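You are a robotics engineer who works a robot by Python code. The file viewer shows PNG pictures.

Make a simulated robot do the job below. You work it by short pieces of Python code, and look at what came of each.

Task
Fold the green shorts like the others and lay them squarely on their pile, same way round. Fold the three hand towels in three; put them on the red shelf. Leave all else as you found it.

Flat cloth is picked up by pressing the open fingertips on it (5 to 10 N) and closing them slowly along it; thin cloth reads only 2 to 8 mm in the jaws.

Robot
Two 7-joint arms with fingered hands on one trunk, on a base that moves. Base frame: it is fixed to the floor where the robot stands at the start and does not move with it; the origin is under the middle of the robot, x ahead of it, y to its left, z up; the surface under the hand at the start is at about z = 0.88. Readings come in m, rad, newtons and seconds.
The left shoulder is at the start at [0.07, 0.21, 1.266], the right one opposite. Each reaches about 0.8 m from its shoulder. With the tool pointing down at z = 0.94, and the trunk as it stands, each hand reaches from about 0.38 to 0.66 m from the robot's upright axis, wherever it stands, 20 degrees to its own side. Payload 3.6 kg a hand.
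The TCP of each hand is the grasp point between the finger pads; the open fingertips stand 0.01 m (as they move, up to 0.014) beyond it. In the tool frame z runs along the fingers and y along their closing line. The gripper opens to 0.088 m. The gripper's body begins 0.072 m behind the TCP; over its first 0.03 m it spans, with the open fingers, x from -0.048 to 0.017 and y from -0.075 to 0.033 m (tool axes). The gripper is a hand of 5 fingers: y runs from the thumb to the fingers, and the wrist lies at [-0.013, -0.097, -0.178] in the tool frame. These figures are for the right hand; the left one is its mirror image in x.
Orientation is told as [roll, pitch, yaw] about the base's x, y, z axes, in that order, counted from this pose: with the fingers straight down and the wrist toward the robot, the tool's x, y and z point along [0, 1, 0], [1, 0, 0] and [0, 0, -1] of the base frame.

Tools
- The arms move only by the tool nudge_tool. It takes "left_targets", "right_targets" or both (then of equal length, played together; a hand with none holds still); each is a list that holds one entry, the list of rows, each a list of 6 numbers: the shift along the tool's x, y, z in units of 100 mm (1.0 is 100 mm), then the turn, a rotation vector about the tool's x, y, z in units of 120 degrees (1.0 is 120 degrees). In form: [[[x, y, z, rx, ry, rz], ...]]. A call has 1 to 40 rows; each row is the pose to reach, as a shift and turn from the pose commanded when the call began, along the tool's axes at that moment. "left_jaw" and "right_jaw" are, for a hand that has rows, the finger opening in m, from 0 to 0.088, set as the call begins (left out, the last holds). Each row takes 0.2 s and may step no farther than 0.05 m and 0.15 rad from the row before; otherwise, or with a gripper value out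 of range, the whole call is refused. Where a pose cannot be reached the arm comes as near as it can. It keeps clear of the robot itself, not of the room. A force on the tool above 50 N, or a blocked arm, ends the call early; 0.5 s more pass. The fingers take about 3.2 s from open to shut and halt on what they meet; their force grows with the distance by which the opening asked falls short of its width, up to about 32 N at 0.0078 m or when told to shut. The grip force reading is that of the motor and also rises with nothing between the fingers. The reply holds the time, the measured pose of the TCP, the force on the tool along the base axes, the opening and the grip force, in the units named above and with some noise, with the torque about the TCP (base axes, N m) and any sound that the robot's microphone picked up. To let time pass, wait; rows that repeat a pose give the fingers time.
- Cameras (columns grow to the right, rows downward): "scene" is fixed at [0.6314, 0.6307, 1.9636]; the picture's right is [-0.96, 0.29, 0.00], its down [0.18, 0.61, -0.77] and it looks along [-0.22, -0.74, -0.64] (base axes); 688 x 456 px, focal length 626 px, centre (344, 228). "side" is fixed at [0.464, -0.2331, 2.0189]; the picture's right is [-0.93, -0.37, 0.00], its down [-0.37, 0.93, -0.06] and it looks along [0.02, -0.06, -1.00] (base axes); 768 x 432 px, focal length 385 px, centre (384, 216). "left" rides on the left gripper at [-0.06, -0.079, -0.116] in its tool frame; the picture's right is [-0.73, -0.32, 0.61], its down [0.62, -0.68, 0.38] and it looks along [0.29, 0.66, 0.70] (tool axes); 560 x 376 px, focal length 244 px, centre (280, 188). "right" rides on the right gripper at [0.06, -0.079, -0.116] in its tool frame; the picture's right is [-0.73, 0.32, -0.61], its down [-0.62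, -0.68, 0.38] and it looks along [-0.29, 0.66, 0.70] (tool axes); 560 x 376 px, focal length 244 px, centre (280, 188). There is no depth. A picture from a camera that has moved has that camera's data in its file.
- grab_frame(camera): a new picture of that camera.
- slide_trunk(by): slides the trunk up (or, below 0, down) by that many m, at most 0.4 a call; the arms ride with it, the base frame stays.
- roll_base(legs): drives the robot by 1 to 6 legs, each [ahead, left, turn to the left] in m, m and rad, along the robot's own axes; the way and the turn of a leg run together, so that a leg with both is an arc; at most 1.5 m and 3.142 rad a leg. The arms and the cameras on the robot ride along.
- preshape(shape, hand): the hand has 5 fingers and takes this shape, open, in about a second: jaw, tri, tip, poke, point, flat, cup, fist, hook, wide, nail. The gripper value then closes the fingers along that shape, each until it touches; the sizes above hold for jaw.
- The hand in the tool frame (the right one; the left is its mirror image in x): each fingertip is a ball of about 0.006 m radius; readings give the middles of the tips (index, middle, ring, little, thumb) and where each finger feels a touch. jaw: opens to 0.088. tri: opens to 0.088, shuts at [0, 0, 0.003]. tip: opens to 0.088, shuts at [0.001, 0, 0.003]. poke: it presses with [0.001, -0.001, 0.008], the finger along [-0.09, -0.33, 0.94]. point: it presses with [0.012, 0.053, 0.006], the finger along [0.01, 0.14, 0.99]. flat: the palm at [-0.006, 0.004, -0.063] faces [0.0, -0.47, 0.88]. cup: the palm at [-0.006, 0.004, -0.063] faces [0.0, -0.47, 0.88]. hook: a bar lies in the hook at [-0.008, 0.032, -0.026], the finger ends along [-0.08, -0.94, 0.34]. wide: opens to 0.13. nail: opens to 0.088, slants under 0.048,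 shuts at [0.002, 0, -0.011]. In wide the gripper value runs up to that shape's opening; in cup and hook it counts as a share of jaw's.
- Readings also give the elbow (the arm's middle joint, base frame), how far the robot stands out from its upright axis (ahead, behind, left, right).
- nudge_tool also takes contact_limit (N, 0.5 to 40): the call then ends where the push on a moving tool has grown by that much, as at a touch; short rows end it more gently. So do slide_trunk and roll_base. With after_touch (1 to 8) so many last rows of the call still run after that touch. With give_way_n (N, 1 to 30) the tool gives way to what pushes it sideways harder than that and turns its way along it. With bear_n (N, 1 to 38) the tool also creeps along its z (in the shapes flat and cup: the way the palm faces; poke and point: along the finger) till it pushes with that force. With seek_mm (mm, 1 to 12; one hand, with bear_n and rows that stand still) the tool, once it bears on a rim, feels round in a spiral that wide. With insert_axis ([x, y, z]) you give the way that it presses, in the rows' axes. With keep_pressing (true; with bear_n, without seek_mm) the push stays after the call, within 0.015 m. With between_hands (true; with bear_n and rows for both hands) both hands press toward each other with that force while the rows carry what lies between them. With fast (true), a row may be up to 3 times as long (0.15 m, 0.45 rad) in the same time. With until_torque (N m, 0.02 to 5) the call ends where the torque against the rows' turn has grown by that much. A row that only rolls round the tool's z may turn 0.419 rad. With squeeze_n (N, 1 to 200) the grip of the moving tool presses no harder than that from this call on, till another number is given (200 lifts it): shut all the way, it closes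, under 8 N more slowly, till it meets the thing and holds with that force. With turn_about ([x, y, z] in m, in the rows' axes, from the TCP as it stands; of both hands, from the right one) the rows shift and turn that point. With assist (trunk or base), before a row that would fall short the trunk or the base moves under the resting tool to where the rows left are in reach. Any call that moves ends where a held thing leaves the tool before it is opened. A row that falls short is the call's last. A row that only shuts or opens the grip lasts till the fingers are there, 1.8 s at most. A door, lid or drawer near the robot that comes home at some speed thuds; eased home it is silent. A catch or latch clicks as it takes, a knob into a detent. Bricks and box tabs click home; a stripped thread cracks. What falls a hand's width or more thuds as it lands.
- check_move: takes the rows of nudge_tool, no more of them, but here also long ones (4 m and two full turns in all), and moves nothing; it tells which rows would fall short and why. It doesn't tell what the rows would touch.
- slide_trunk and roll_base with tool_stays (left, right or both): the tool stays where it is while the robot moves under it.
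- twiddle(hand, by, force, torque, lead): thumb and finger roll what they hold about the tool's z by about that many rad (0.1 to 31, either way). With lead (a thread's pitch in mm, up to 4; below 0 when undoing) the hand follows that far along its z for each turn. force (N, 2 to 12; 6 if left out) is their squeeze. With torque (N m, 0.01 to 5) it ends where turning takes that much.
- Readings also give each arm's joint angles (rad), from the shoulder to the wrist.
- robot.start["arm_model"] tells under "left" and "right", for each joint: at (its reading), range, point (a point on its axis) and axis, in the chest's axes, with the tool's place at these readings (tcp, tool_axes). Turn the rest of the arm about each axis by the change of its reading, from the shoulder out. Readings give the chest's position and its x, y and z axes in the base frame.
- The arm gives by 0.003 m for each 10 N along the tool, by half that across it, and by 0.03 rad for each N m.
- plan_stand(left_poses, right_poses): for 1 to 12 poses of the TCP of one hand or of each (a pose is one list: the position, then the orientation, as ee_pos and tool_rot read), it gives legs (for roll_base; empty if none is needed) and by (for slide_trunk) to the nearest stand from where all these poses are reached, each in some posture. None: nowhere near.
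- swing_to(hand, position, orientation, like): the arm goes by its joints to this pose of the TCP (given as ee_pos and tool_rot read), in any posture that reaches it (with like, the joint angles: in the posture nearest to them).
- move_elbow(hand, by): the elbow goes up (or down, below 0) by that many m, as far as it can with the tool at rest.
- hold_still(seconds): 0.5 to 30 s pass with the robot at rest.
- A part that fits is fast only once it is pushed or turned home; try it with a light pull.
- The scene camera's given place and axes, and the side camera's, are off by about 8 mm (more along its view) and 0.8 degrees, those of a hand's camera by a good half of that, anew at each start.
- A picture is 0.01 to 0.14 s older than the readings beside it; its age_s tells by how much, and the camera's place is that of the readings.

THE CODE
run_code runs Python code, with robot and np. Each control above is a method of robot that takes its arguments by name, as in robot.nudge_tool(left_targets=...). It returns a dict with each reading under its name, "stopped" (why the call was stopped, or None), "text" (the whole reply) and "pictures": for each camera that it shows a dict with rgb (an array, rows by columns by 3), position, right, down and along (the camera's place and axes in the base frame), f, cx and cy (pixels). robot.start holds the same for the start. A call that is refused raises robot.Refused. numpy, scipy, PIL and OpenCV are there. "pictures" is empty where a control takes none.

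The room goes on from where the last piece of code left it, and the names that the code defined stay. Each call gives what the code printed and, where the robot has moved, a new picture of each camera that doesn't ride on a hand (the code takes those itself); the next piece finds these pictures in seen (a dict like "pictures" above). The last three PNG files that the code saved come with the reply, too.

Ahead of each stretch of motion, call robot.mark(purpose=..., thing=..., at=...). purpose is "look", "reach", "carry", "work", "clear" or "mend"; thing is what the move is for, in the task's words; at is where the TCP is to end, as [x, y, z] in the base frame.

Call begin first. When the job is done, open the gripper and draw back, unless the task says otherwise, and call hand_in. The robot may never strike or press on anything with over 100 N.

Request:
begin()

```text
The code runs in /workdir/runs/start0.
clock: 0.0
left_ee_pos: [0.5164, -0.0186, 1.3141]
left_tool_rot: [0.0, 0.0, 0.002]
left_force: [0.0, 0.0, 0.0]
left_moment: [0.0, 0.0, 0.0]
left_opening: 0.0877
left_finger_force: 0.1
left_shape: jaw
left_fingertips: [[-0.0057, 0.0488, 0.0022], [0.0086, 0.0495, 0.0036], [0.0224, 0.0499, 0.0002], [0.0364, 0.0487, -0.0159], [-0.0001, -0.0492, 0.0013]]
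left_joint angles: [2.487, 0.204, -2.012, 1.557, 1.859, -1.204, 1.243]
left_elbow: [0.266, 0.247, 1.5]
right_ee_pos: [0.3824, -0.4218, 1.359]
right_tool_rot: [0.0, 0.0, 0.002]
right_force: [0.0, 0.0, 0.0]
right_moment: [0.0, 0.0, 0.0]
right_opening: 0.0877
right_finger_force: 0.2
right_shape: jaw
right_fingertips: [[0.0053, 0.049, 0.0015], [-0.0088, 0.0497, 0.0027], [-0.0233, 0.0495, -0.0005], [-0.0371, 0.0479, -0.016], [0.0005, -0.0501, 0.0008]]
right_joint angles: [0.496, 2.236, -0.087, 1.831, 2.18, -1.194, 0.161]
right_elbow: [0.006, -0.453, 1.444]
trunk travel left (down, up): [-0.801, 0.139]
robot x, y, heading: [-0.0024, -0.0005, -0.001]
stands out: [0.58, 0.27, 0.31, 0.52]
chest position: [0.0023, -0.0019, 1.2654]
chest axes: [[1.0, 0.0, -0.0018], [0.0, 1.0, 0.0015], [0.0018, -0.0015, 1.0]]
at 0 s; pictures: scene, side
```

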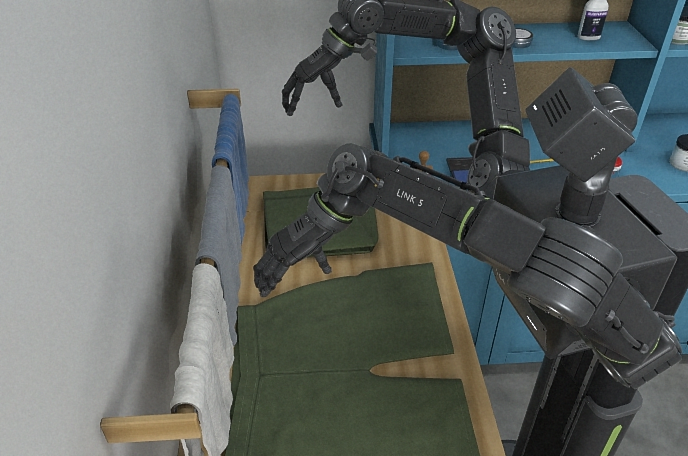

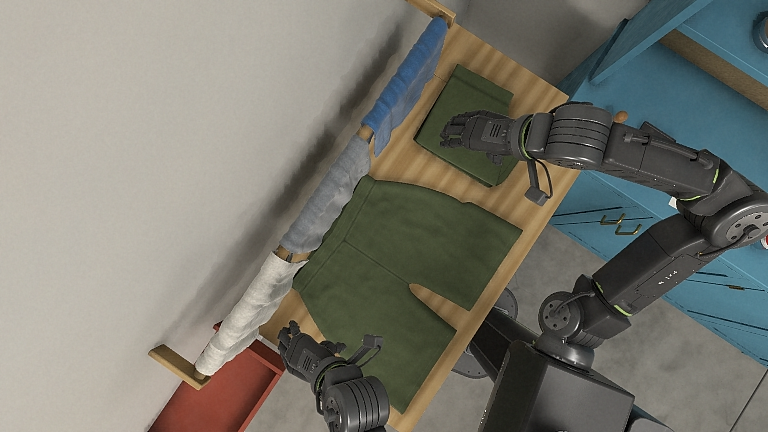

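```python
import os, json
from PIL import Image
print(robot.start.keys())
print(robot.start['text'])
print(robot.start['arm_model'])
def save(p,name,scale=2,crop=None):
    im=Image.fromarray(p['rgb'])
    if crop: im=im.crop(crop)
    im=im.resize((int(im.width*scale),int(im.height*scale)),Image.LANCZOS); im.save(name)
for c in ['left','right']:
    r=robot.grab_frame(camera=c)
    p=r['pictures'][c]
    print({k:v for k,v in p.items() if k!='rgb'})
    save(p,f'{c}0.png')
print(os.getcwd(), os.listdir('.'))
```

```text
dict_keys(['stopped', 'text', 'clock', 'left_ee_pos', 'left_tool_rot', 'left_force', 'left_moment', 'left_opening', 'left_finger_force', 'left_shape', 'left_fingertips', 'left_joint angles', 'left_elbow', 'right_ee_pos', 'right_tool_rot', 'right_force', 'right_moment', 'right_opening', 'right_finger_force', 'right_shape', 'right_fingertips', 'right_joint angles', 'right_elbow', 'trunk travel left (down, up)', 'robot x, y, heading', 'stands out', 'chest position', 'chest axes', 'pictures', 'arm_model'])
clock: 0.0
left_ee_pos: [0.5164, -0.0186, 1.3141]
left_tool_rot: [0.0, 0.0, 0.002]
left_force: [0.0, 0.0, 0.0]
left_moment: [0.0, 0.0, 0.0]
left_opening: 0.0877
left_finger_force: 0.1
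left_shape: jaw
left_fingertips: [[-0.0057, 0.0488, 0.0022], [0.0086, 0.0495, 0.0036], [0.0224, 0.0499, 0.0002], [0.0364, 0.0487, -0.0159], [-0.0001, -0.0492, 0.0013]]
left_joint angles: [2.487, 0.204, -2.012, 1.557, 1.859, -1.204, 1.243]
left_elbow: [0.266, 0.247, 1.5]
right_ee_pos: [0.3824, -0.4218, 1.359]
right_tool_rot: [0.0, 0.0, 0.002]
right_force: [0.0, 0.0, 0.0]
right_moment: [0.0, 0.0, 0.0]
right_opening: 0.0877
right_finger_force: 0.2
right_shape: jaw
right_fingertips: [[0.0053, 0.049, 0.0015], [-0.0088, 0.0497, 0.0027], [-0.0233, 0.0495, -0.0005], [-0.0371, 0.0479, -0.016], [0.0005, -0.0501, 0.0008]]
right_joint angles: [0.496, 2.236, -0.087, 1.831, 2.18, -1.194, 0.161]
right_elbow: [0.006, -0.453, 1.444]
trunk travel left (down, up): [-0.801, 0.139]
robot x, y, heading: [-0.0024, -0.0005, -0.001]
stands out: [0.58, 0.27, 0.31, 0.52]
chest position: [0.0023, -0.0019, 1.2654]
chest axes: [[1.0, 0.0, -0.0018], [0.0, 1.0, 0.0015], [0.0018, -0.0015, 1.0]]
{'left': {'at': [2.48657, 0.2042, -2.01184, 1.55683, 1.85825, -1.20358, 1.24215], 'range': [[-1.15192, 2.96706], [-0.40143, 2.56563], [-2.56563, 2.56563], [0.03491, 2.51327], [-2.86234, 2.86234], [-1.41372, 1.41372], [-3.00197, 3.00197]], 'point': [[0.0677, 0.1442, 0.0001], [0.0677, 0.2121, 0.0], [0.1225, 0.2309, 0.0715], [0.2633, 0.2489, 0.2352], [0.3232, 0.173, 0.2484], [0.4141, -0.0018, 0.2283], [0.4473, -0.0019, 0.1844]], 'axis': [[0.0, -1.0, 0.0015], [-0.7942, 0.0009, 0.6077], [-0.595, -0.204, -0.7774], [0.6656, 0.4171, -0.6189], [-0.4587, 0.8828, 0.1016], [-0.7533, -0.3257, -0.5714], [-0.6046, 0.001, 0.7965]], 'slides': [False, False, False, False, False, False, False], 'tcp': [0.5116, -0.0147, 0.0508], 'tool_axes': [[-0.0019, 1.0, -0.0026], [1.0, 0.0019, 0.0035], [0.0035, -0.0026, -1.0]]}, 'right': {'at':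 [0.49637, 2.23489, -0.08744, 1.83068, 2.18009, -1.19468, 0.16074], 'range': [[-1.15192, 2.96706], [-0.40143, 2.56563], [-2.56563, 2.56563], [0.03491, 2.51327], [-2.86234, 2.86234], [-1.41372, 1.41372], [-3.00197, 3.00197]], 'point': [[0.0677, -0.1405, 0.0005], [0.0677, -0.2084, 0.0006], [0.0406, -0.2808, 0.0505], [0.0038, -0.4513, 0.1791], [0.0911, -0.4598, 0.2219], [0.2799, -0.4299, 0.2739], [0.3131, -0.43, 0.2301]], 'axis': [[0.0, -1.0, 0.0015], [-0.8785, -0.0007, -0.4778], [-0.2945, -0.7867, 0.5426], [-0.2981, 0.6151, 0.7299], [0.9532, 0.1507, 0.2623], [0.1285, -0.9867, 0.0998], [0.6048, -0.0018, -0.7964]], 'slides': [False, False, False, False, False, False, False], 'tcp': [0.3774, -0.4178, 0.0964], 'tool_axes': [[-0.0011, 1.0, -0.0031], [1.0, 0.0011, 0.0037], [0.0037, -0.003, -1.0]]}}
{'position': array([ 0.4386, -0.0785,  1.4305]), 'right': array([-0.3212, -0.727 , -0.6069]), 'down': array([-0.6825,  0.622 , -0.3838]), 'along': array([ 0.6565,  0.291 , -0.696 ]), 'f': 244.4, 'cx': 280.0, 'cy': 188.0, 'age_s': 0.037}
{'position': array([ 0.304 , -0.3626,  1.4753]), 'right': array([ 0.3236, -0.725 ,  0.6081]), 'down': array([-0.68  , -0.625 , -0.3833]), 'along': array([ 0.6579, -0.2895, -0.6952]), 'f': 244.4, 'cx': 280.0, 'cy': 188.0, 'age_s': 0.029}
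/workdir/runs/start0 ['now.json', '.link', 'left0.png', '.new', '.mark', '.shown', 'right0.png', 'printed.txt', 'pics']
at 0 s; pictures: left0.png, right0.png
```

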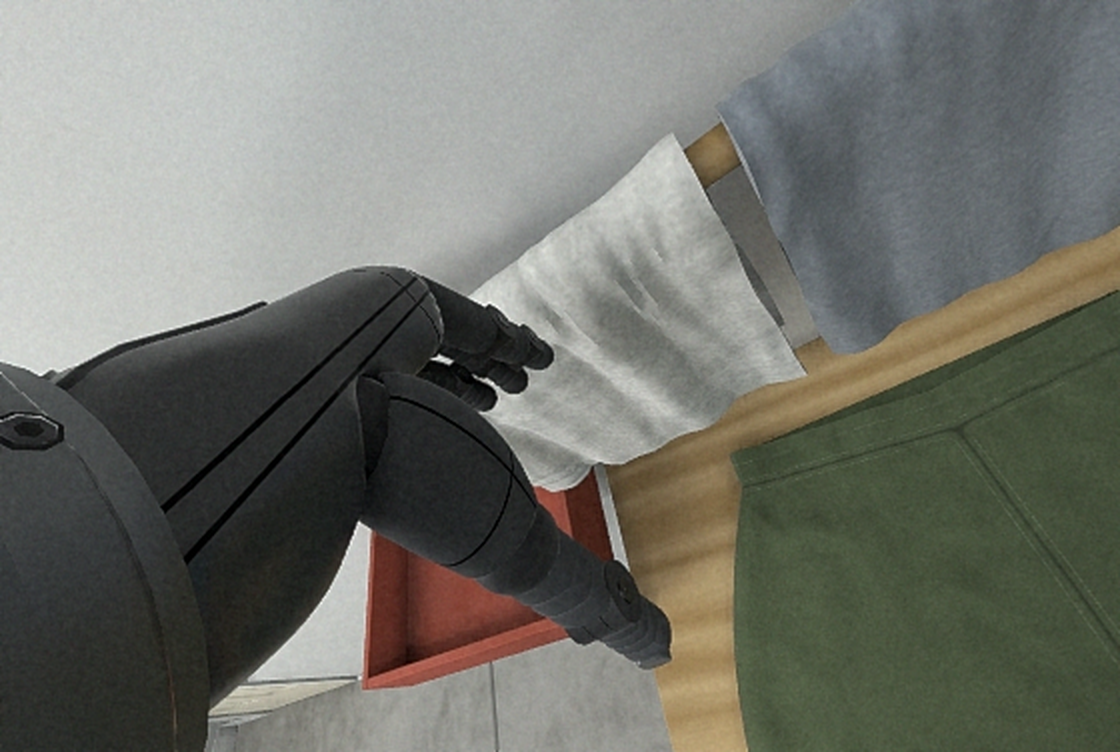

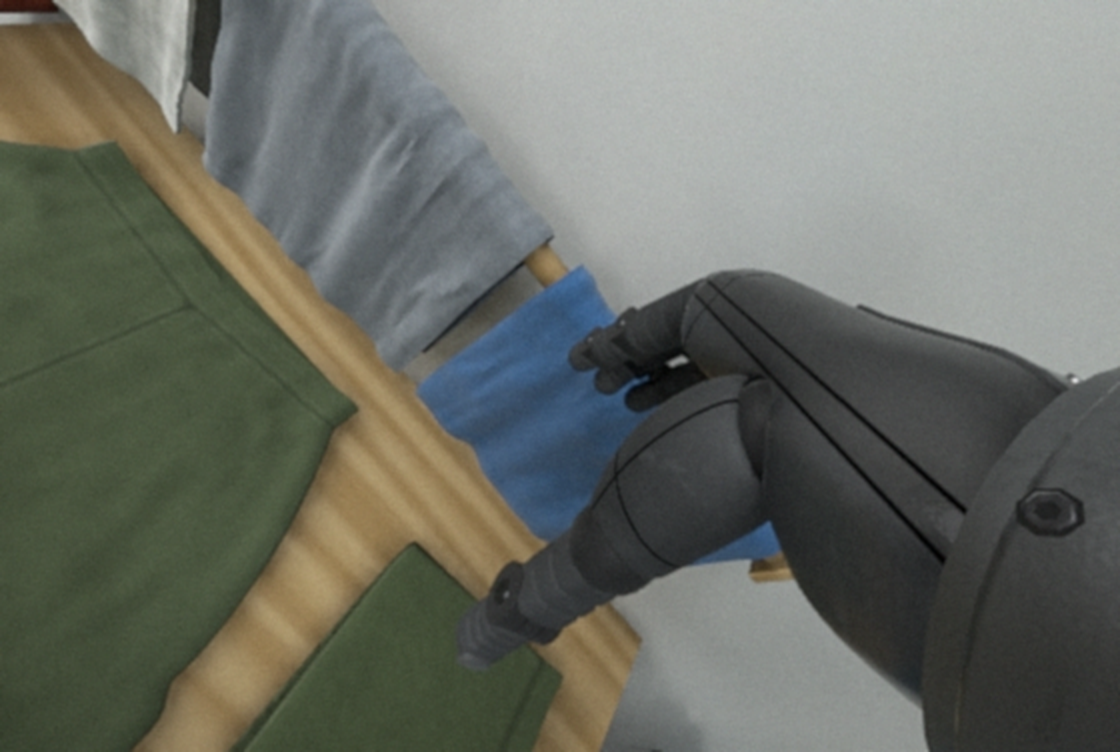

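```python
P0={c:robot.grab_frame(camera=c)['pictures'][c] for c in ['scene','side','left','right']}
for c in ['scene','side']:
    print({k:v for k,v in P0[c].items() if k!='rgb'})
save(P0['scene'],'a.png',2.5)
save(P0['side'],'b.png',2.5)
save(P0['scene'],'c.png',6,(240,160,420,290))
```

```text
{'position': array([0.6314, 0.6307, 1.9636]), 'right': array([-0.9576,  0.288 ,  0.    ]), 'down': array([ 0.183 ,  0.6084, -0.7723]), 'along': array([-0.2224, -0.7395, -0.6353]), 'f': 626.4, 'cx': 344.0, 'cy': 228.0, 'age_s': 0.108}
{'position': array([ 0.464 , -0.2331,  2.0189]), 'right': array([-0.9288, -0.3706,  0.    ]), 'down': array([-0.3699,  0.9271, -0.06  ]), 'along': array([ 0.0222, -0.0557, -0.9982]), 'f': 385.2, 'cx': 384.0, 'cy': 216.0, 'age_s': 0.068}
at 0 s; pictures: a.png, b.png, c.png
```

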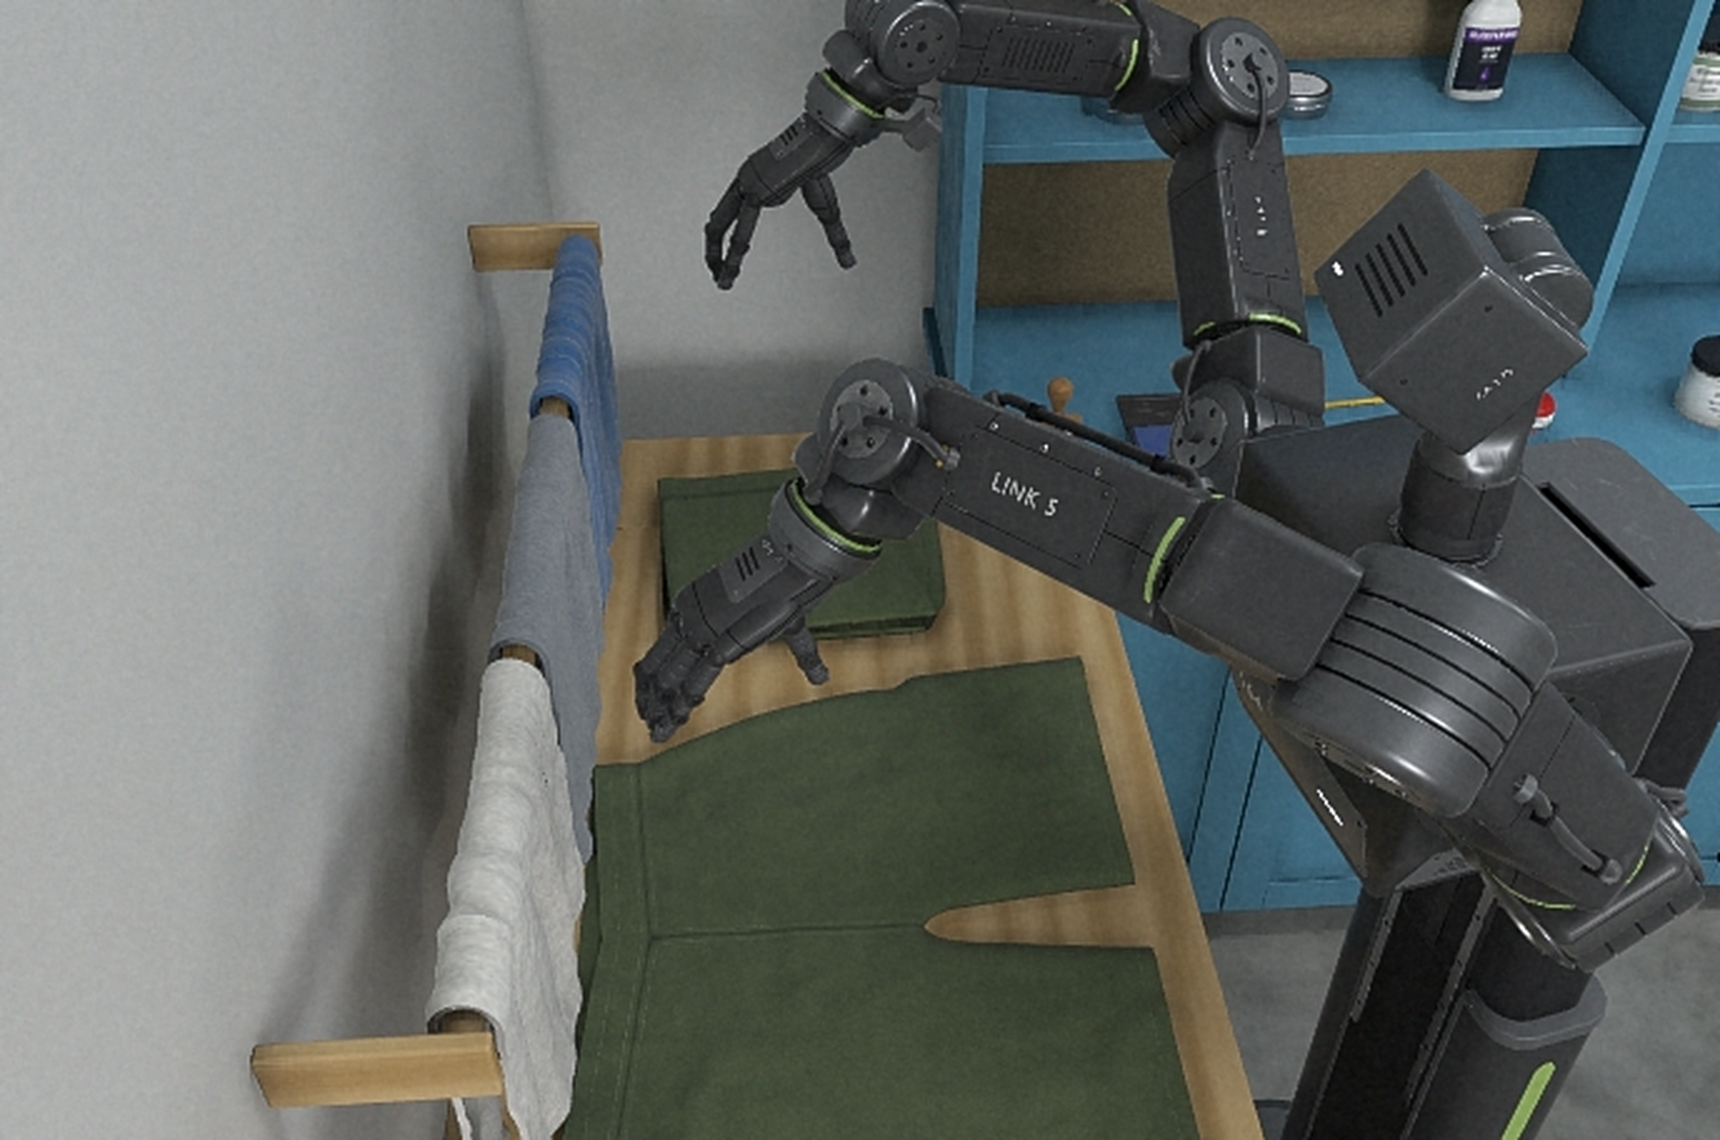

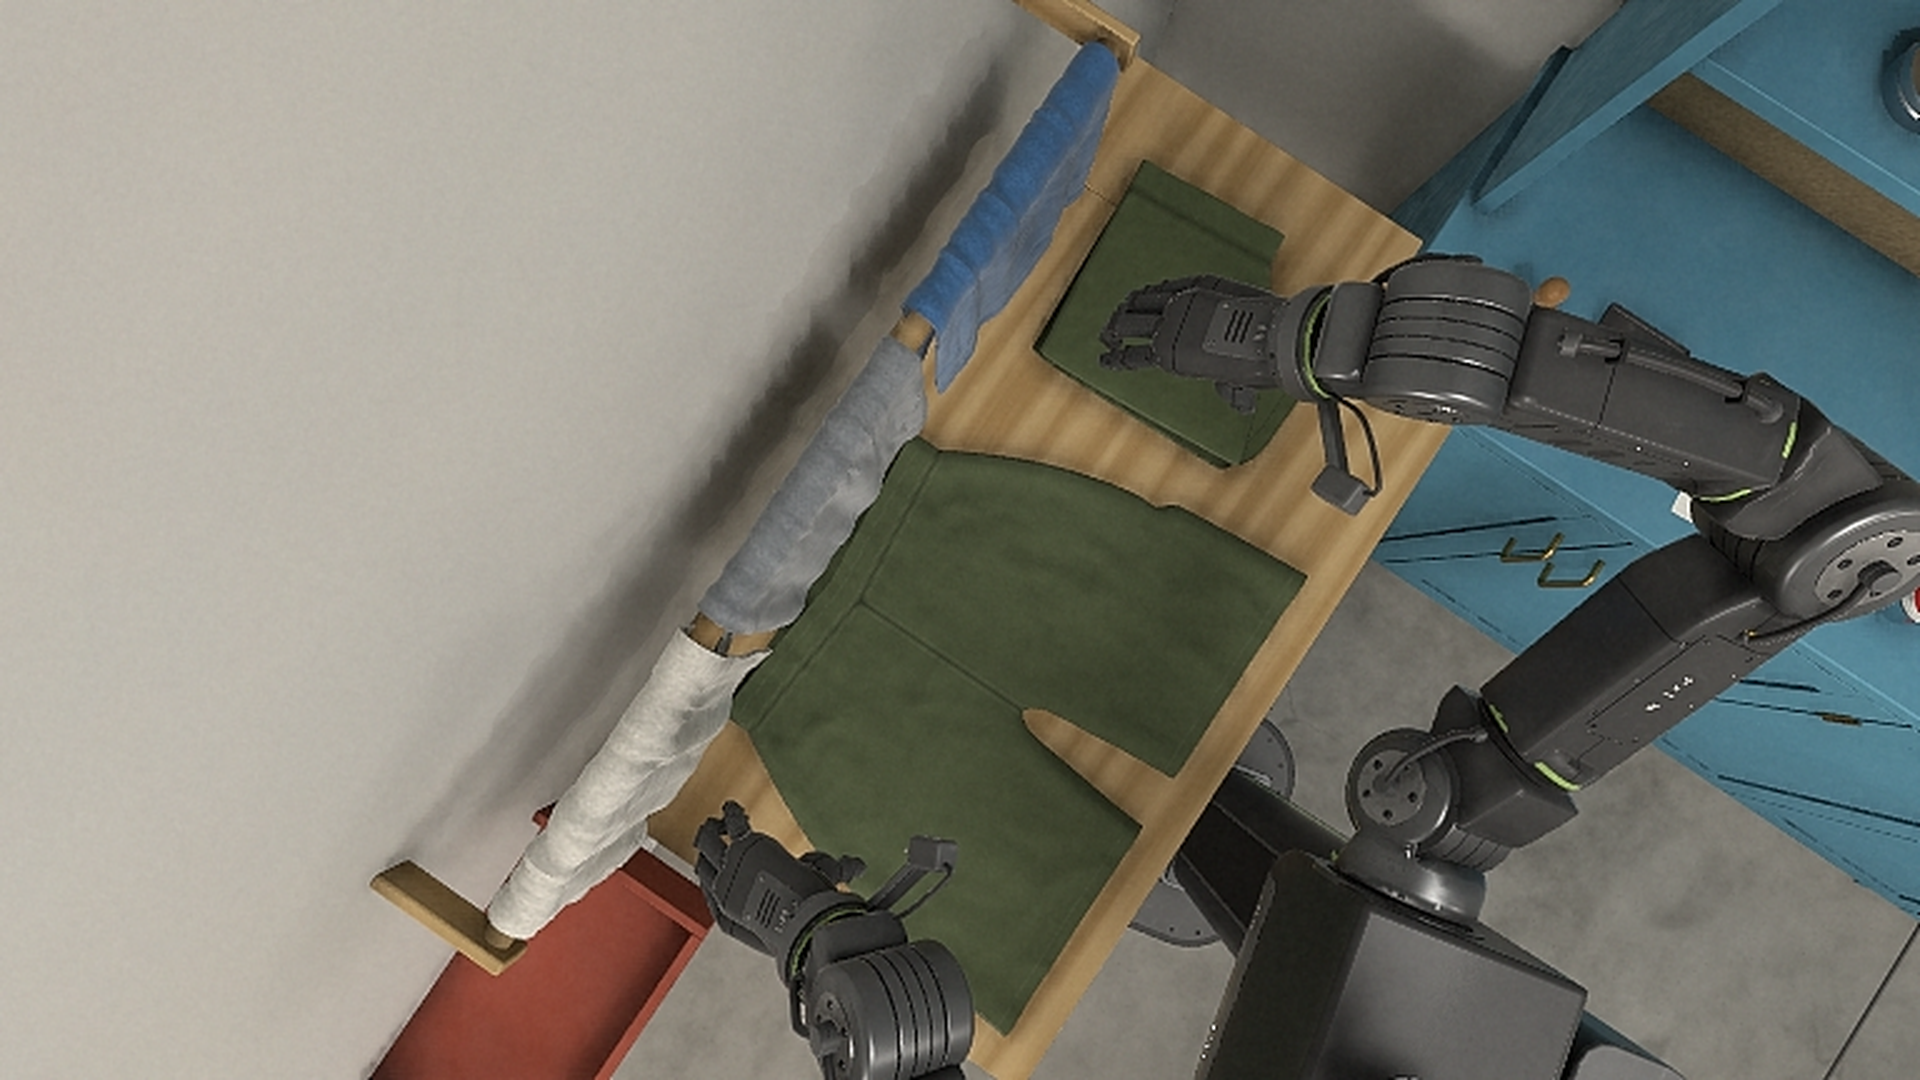

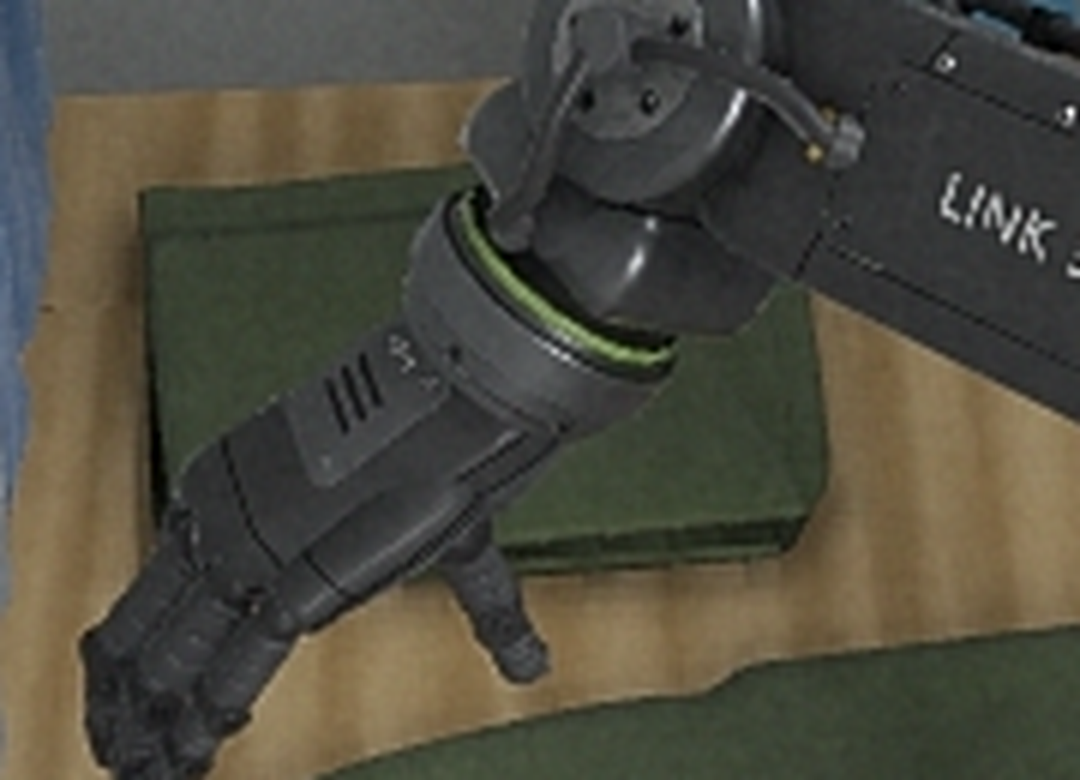

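```python
import cv2
from scipy.spatial.transform import Rotation as Rot
def ray(p,u,v):
    d=np.array(p['along'])+(u-p['cx'])/p['f']*np.array(p['right'])+(v-p['cy'])/p['f']*np.array(p['down'])
    return np.array(p['position']),d/np.linalg.norm(d)
def bp(p,u,v,z):
    o,d=ray(p,u,v); return o+d*(z-o[2])/d[2]
def proj(p,X):
    X=np.asarray(X,float)-p['position']
    zc=X@p['along']
    return np.stack([p['cx']+p['f']*(X@p['right'])/zc,p['cy']+p['f']*(X@p['down'])/zc],-1)
def tri(obs):
    A=np.zeros((3,3));b=np.zeros(3);rs=[]
    for p,u,v in obs:
        o,d=ray(p,u,v);M=np.eye(3)-np.outer(d,d);A+=M;b+=M@o;rs.append((o,M))
    X=np.linalg.solve(A,b)
    return X,[float(np.linalg.norm(M@(X-o))) for o,M in rs]
def top(p,z=0.88,xr=(0.1,0.9),yr=(-0.85,0.65),res=0.001,grid=0.1,gain=1.0):
    xs=np.arange(xr[1],xr[0],-res);ys=np.arange(yr[1],yr[0],-res)
    X,Y=np.meshgrid(xs,ys,indexing='ij')
    W=np.stack([X,Y,np.full_like(X,z)],-1)
    uv=proj(p,W).astype(np.float32)
    behind=((W-p['position'])@p['along'])<=0.01
    uv[behind]=-10
    im=cv2.remap(p['rgb'],uv[...,0]-0.5,uv[...,1]-0.5,cv2.INTER_CUBIC)
    im=np.clip(im.astype(float)*gain,0,255).astype(np.uint8)
    if grid:
        ov=im.copy()
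        for x in np.arange(np.ceil(xr[0]/grid)*grid,xr[1],grid):
            r=int(round((xr[1]-x)/res));cv2.line(ov,(0,r),(im.shape[1],r),(255,255,0),1)
        for y in np.arange(np.ceil(yr[0]/grid)*grid,yr[1],grid):
            c=int(round((yr[1]-y)/res));cv2.line(ov,(c,0),(c,im.shape[0]),(255,255,0),1)
        im=cv2.addWeighted(ov,0.3,im,0.7,0)
        for x in np.arange(np.ceil(xr[0]/grid)*grid,xr[1],grid):
            r=int(round((xr[1]-x)/res));cv2.putText(im,f'{x:.2f}',(2,r-2),0,0.45,(255,255,0),1)
        for y in np.arange(np.ceil(yr[0]/grid)*grid,yr[1],grid):
            c=int(round((yr[1]-y)/res));cv2.putText(im,f'{y:.2f}',(c+2,12),0,0.45,(255,255,0),1)
    return im
def sv(im,n): Image.fromarray(im).save(n)
sv(top(P0['side'],gain=1.3),'a.png');sv(top(P0['scene'],gain=1.3),'b.png')
sv(np.vstack([top(P0['left'],gain=1.3),top(P0['right'],gain=1.3)]),'c.png')
```

```text
at 0 s; pictures: a.png, b.png, c.png
```

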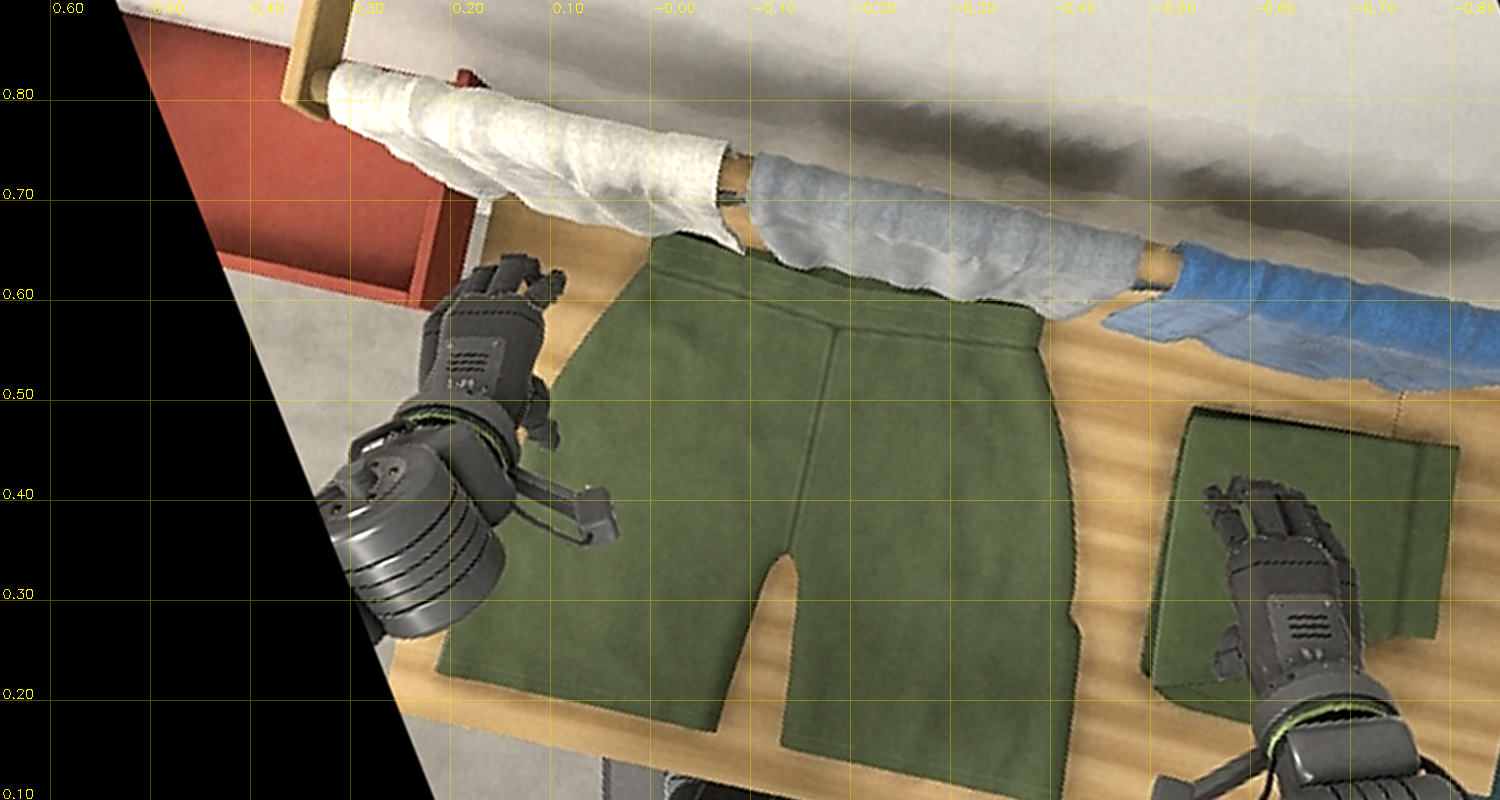

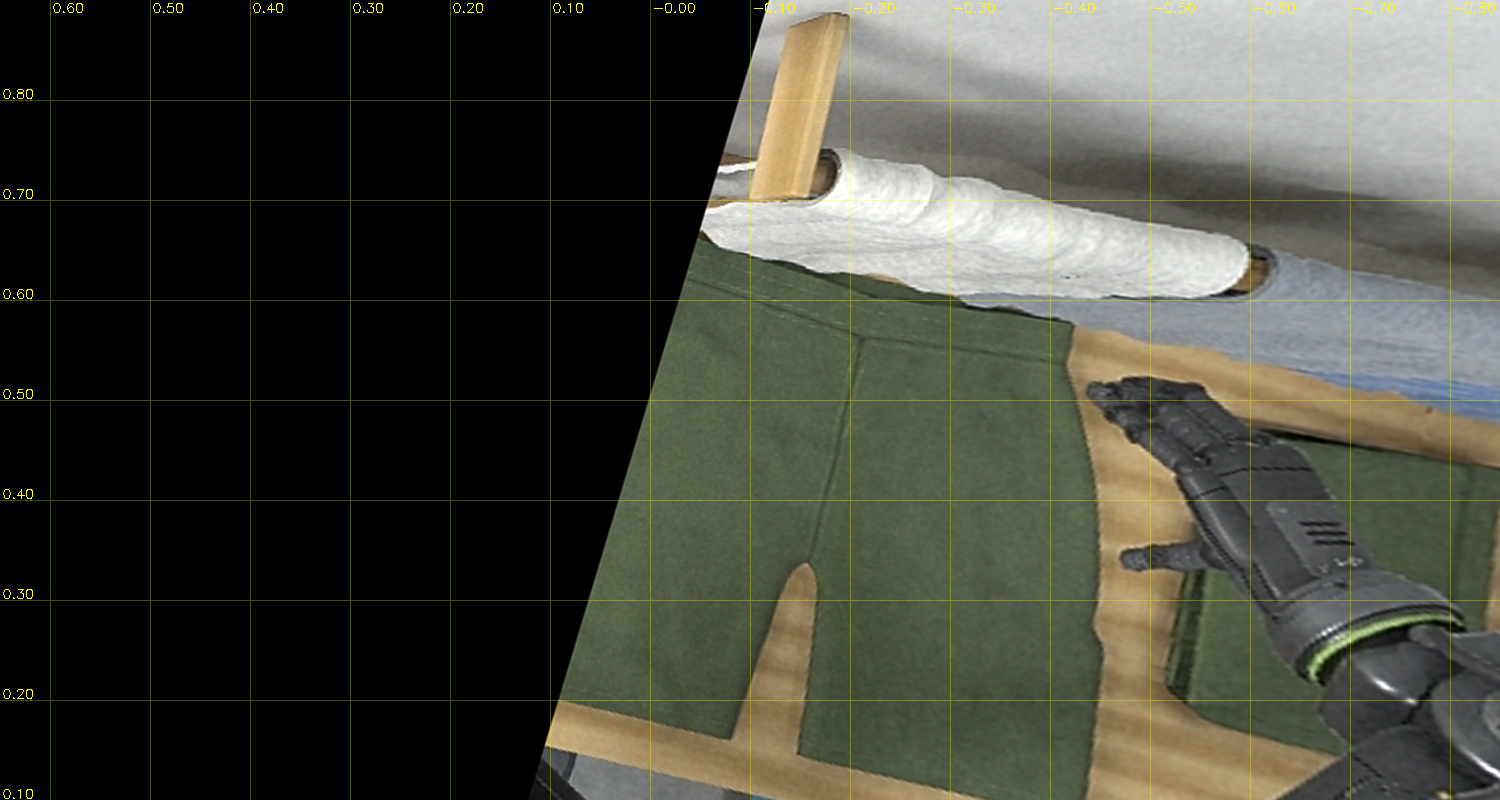

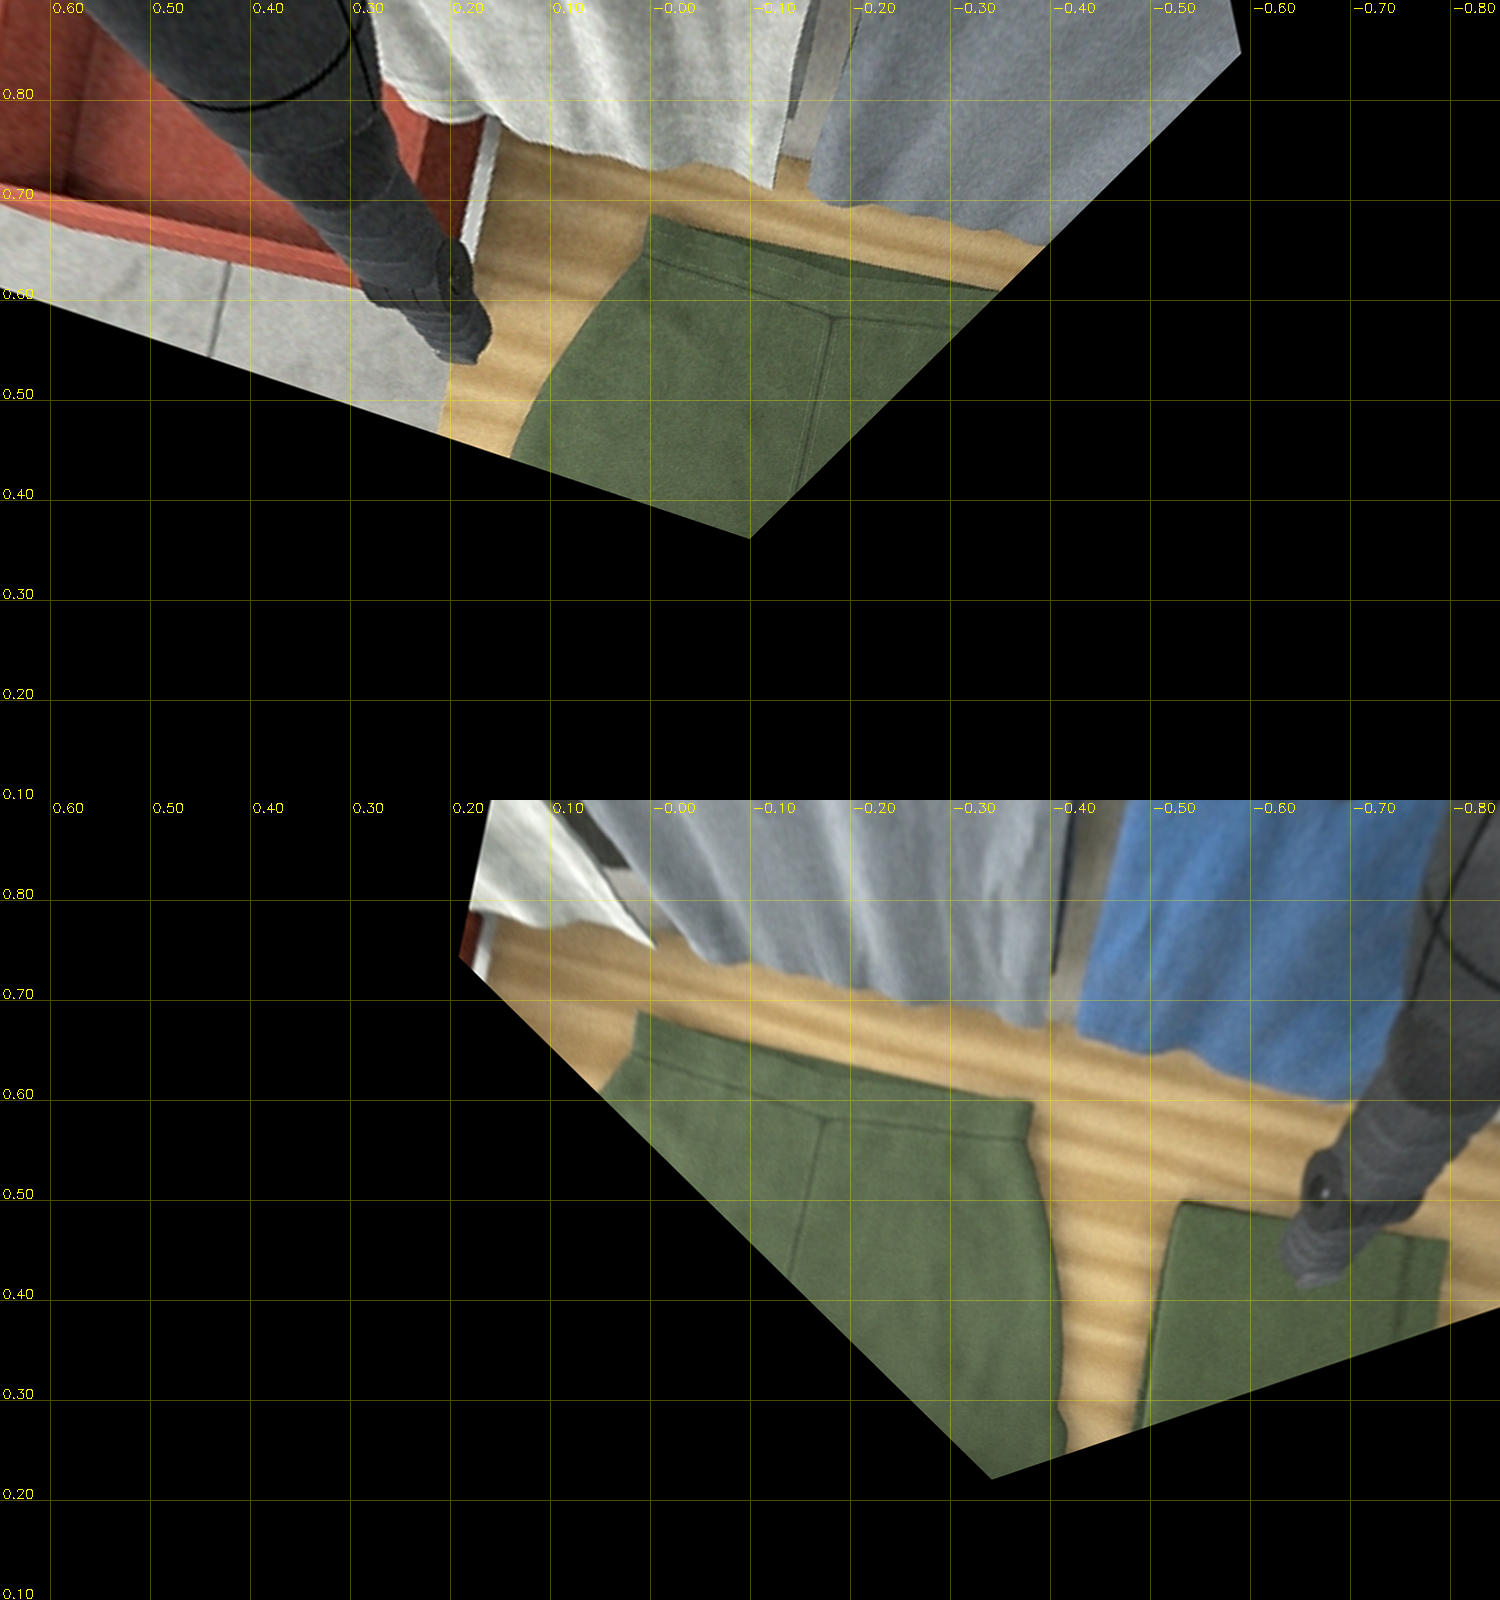

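```python
def enh(p,crop,scale,gain=1.0,gamma=1.0):
    a=p['rgb'][crop[1]:crop[3],crop[0]:crop[2]].astype(float)/255
    a=np.clip((a**gamma)*gain,0,1)
    return cv2.resize((a*255).astype(np.uint8),None,fx=scale,fy=scale,interpolation=cv2.INTER_CUBIC)
def avg(c,n=6):
    ps=[robot.grab_frame(camera=c)['pictures'][c] for _ in range(n)]
    p=dict(ps[-1]);p['rgb']=np.mean([q['rgb'].astype(float) for q in ps],0).round().astype(np.uint8);return p
P0={c:avg(c) for c in ['scene','side','left','right']}
sv(enh(P0['side'],(400,50,580,210),7,1.8),'a.png')
sv(enh(P0['side'],(130,290,330,432),7,1.2),'b.png')
sv(enh(P0['left'],(90,190,370,376),5,1.2),'c.png')
# rail: gap between white and grey; gap between grey and blue
print(tri([(P0['scene'],517/2.5,655/2.5),(P0['side'],703/2.5,632/2.5),(P0['left'],712/2,152/2)]))
print(tri([(P0['scene'],554/2.5,410/2.5),(P0['side'],912/2.5,330/2.5),(P0['right'],547/2,266/2)]))
print(tri([(P0['scene'],463/2.5,1030/2.5),(P0['side'],503/2.5,938/2.5)]))
print(tri([(P0['scene'],578/2.5,245/2.5),(P0['side'],1100/2.5,50/2.5)]))
# shelf corner
print('shelf',tri([(P0['side'],650/2.5,835/2.5),(P0['left'],605/2,466/2)]))
print(robot.grab_frame(camera='side')['text'])
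```

```text
(array([ 0.63090631, -0.1336761 ,  1.28200641]), [0.007067303700519259, 0.005965547098180807, 0.009787832033440287])
(array([ 0.56820875, -0.41009721,  1.28055785]), [0.007216958131765553, 0.00778825675792798, 0.010430586911248716])
(array([0.68881543, 0.12964631, 1.28146643]), [0.0012500157539567787, 0.0012500157539568606])
(array([ 0.51379186, -0.66644557,  1.29408193]), [0.006825480589226456, 0.006825480589226406])
shelf (array([0.65941397, 0.08133799, 1.06839183]), [0.010143620606512685, 0.010143620606512664])
taken
at 0 s; pictures: a.png, b.png, c.png
```

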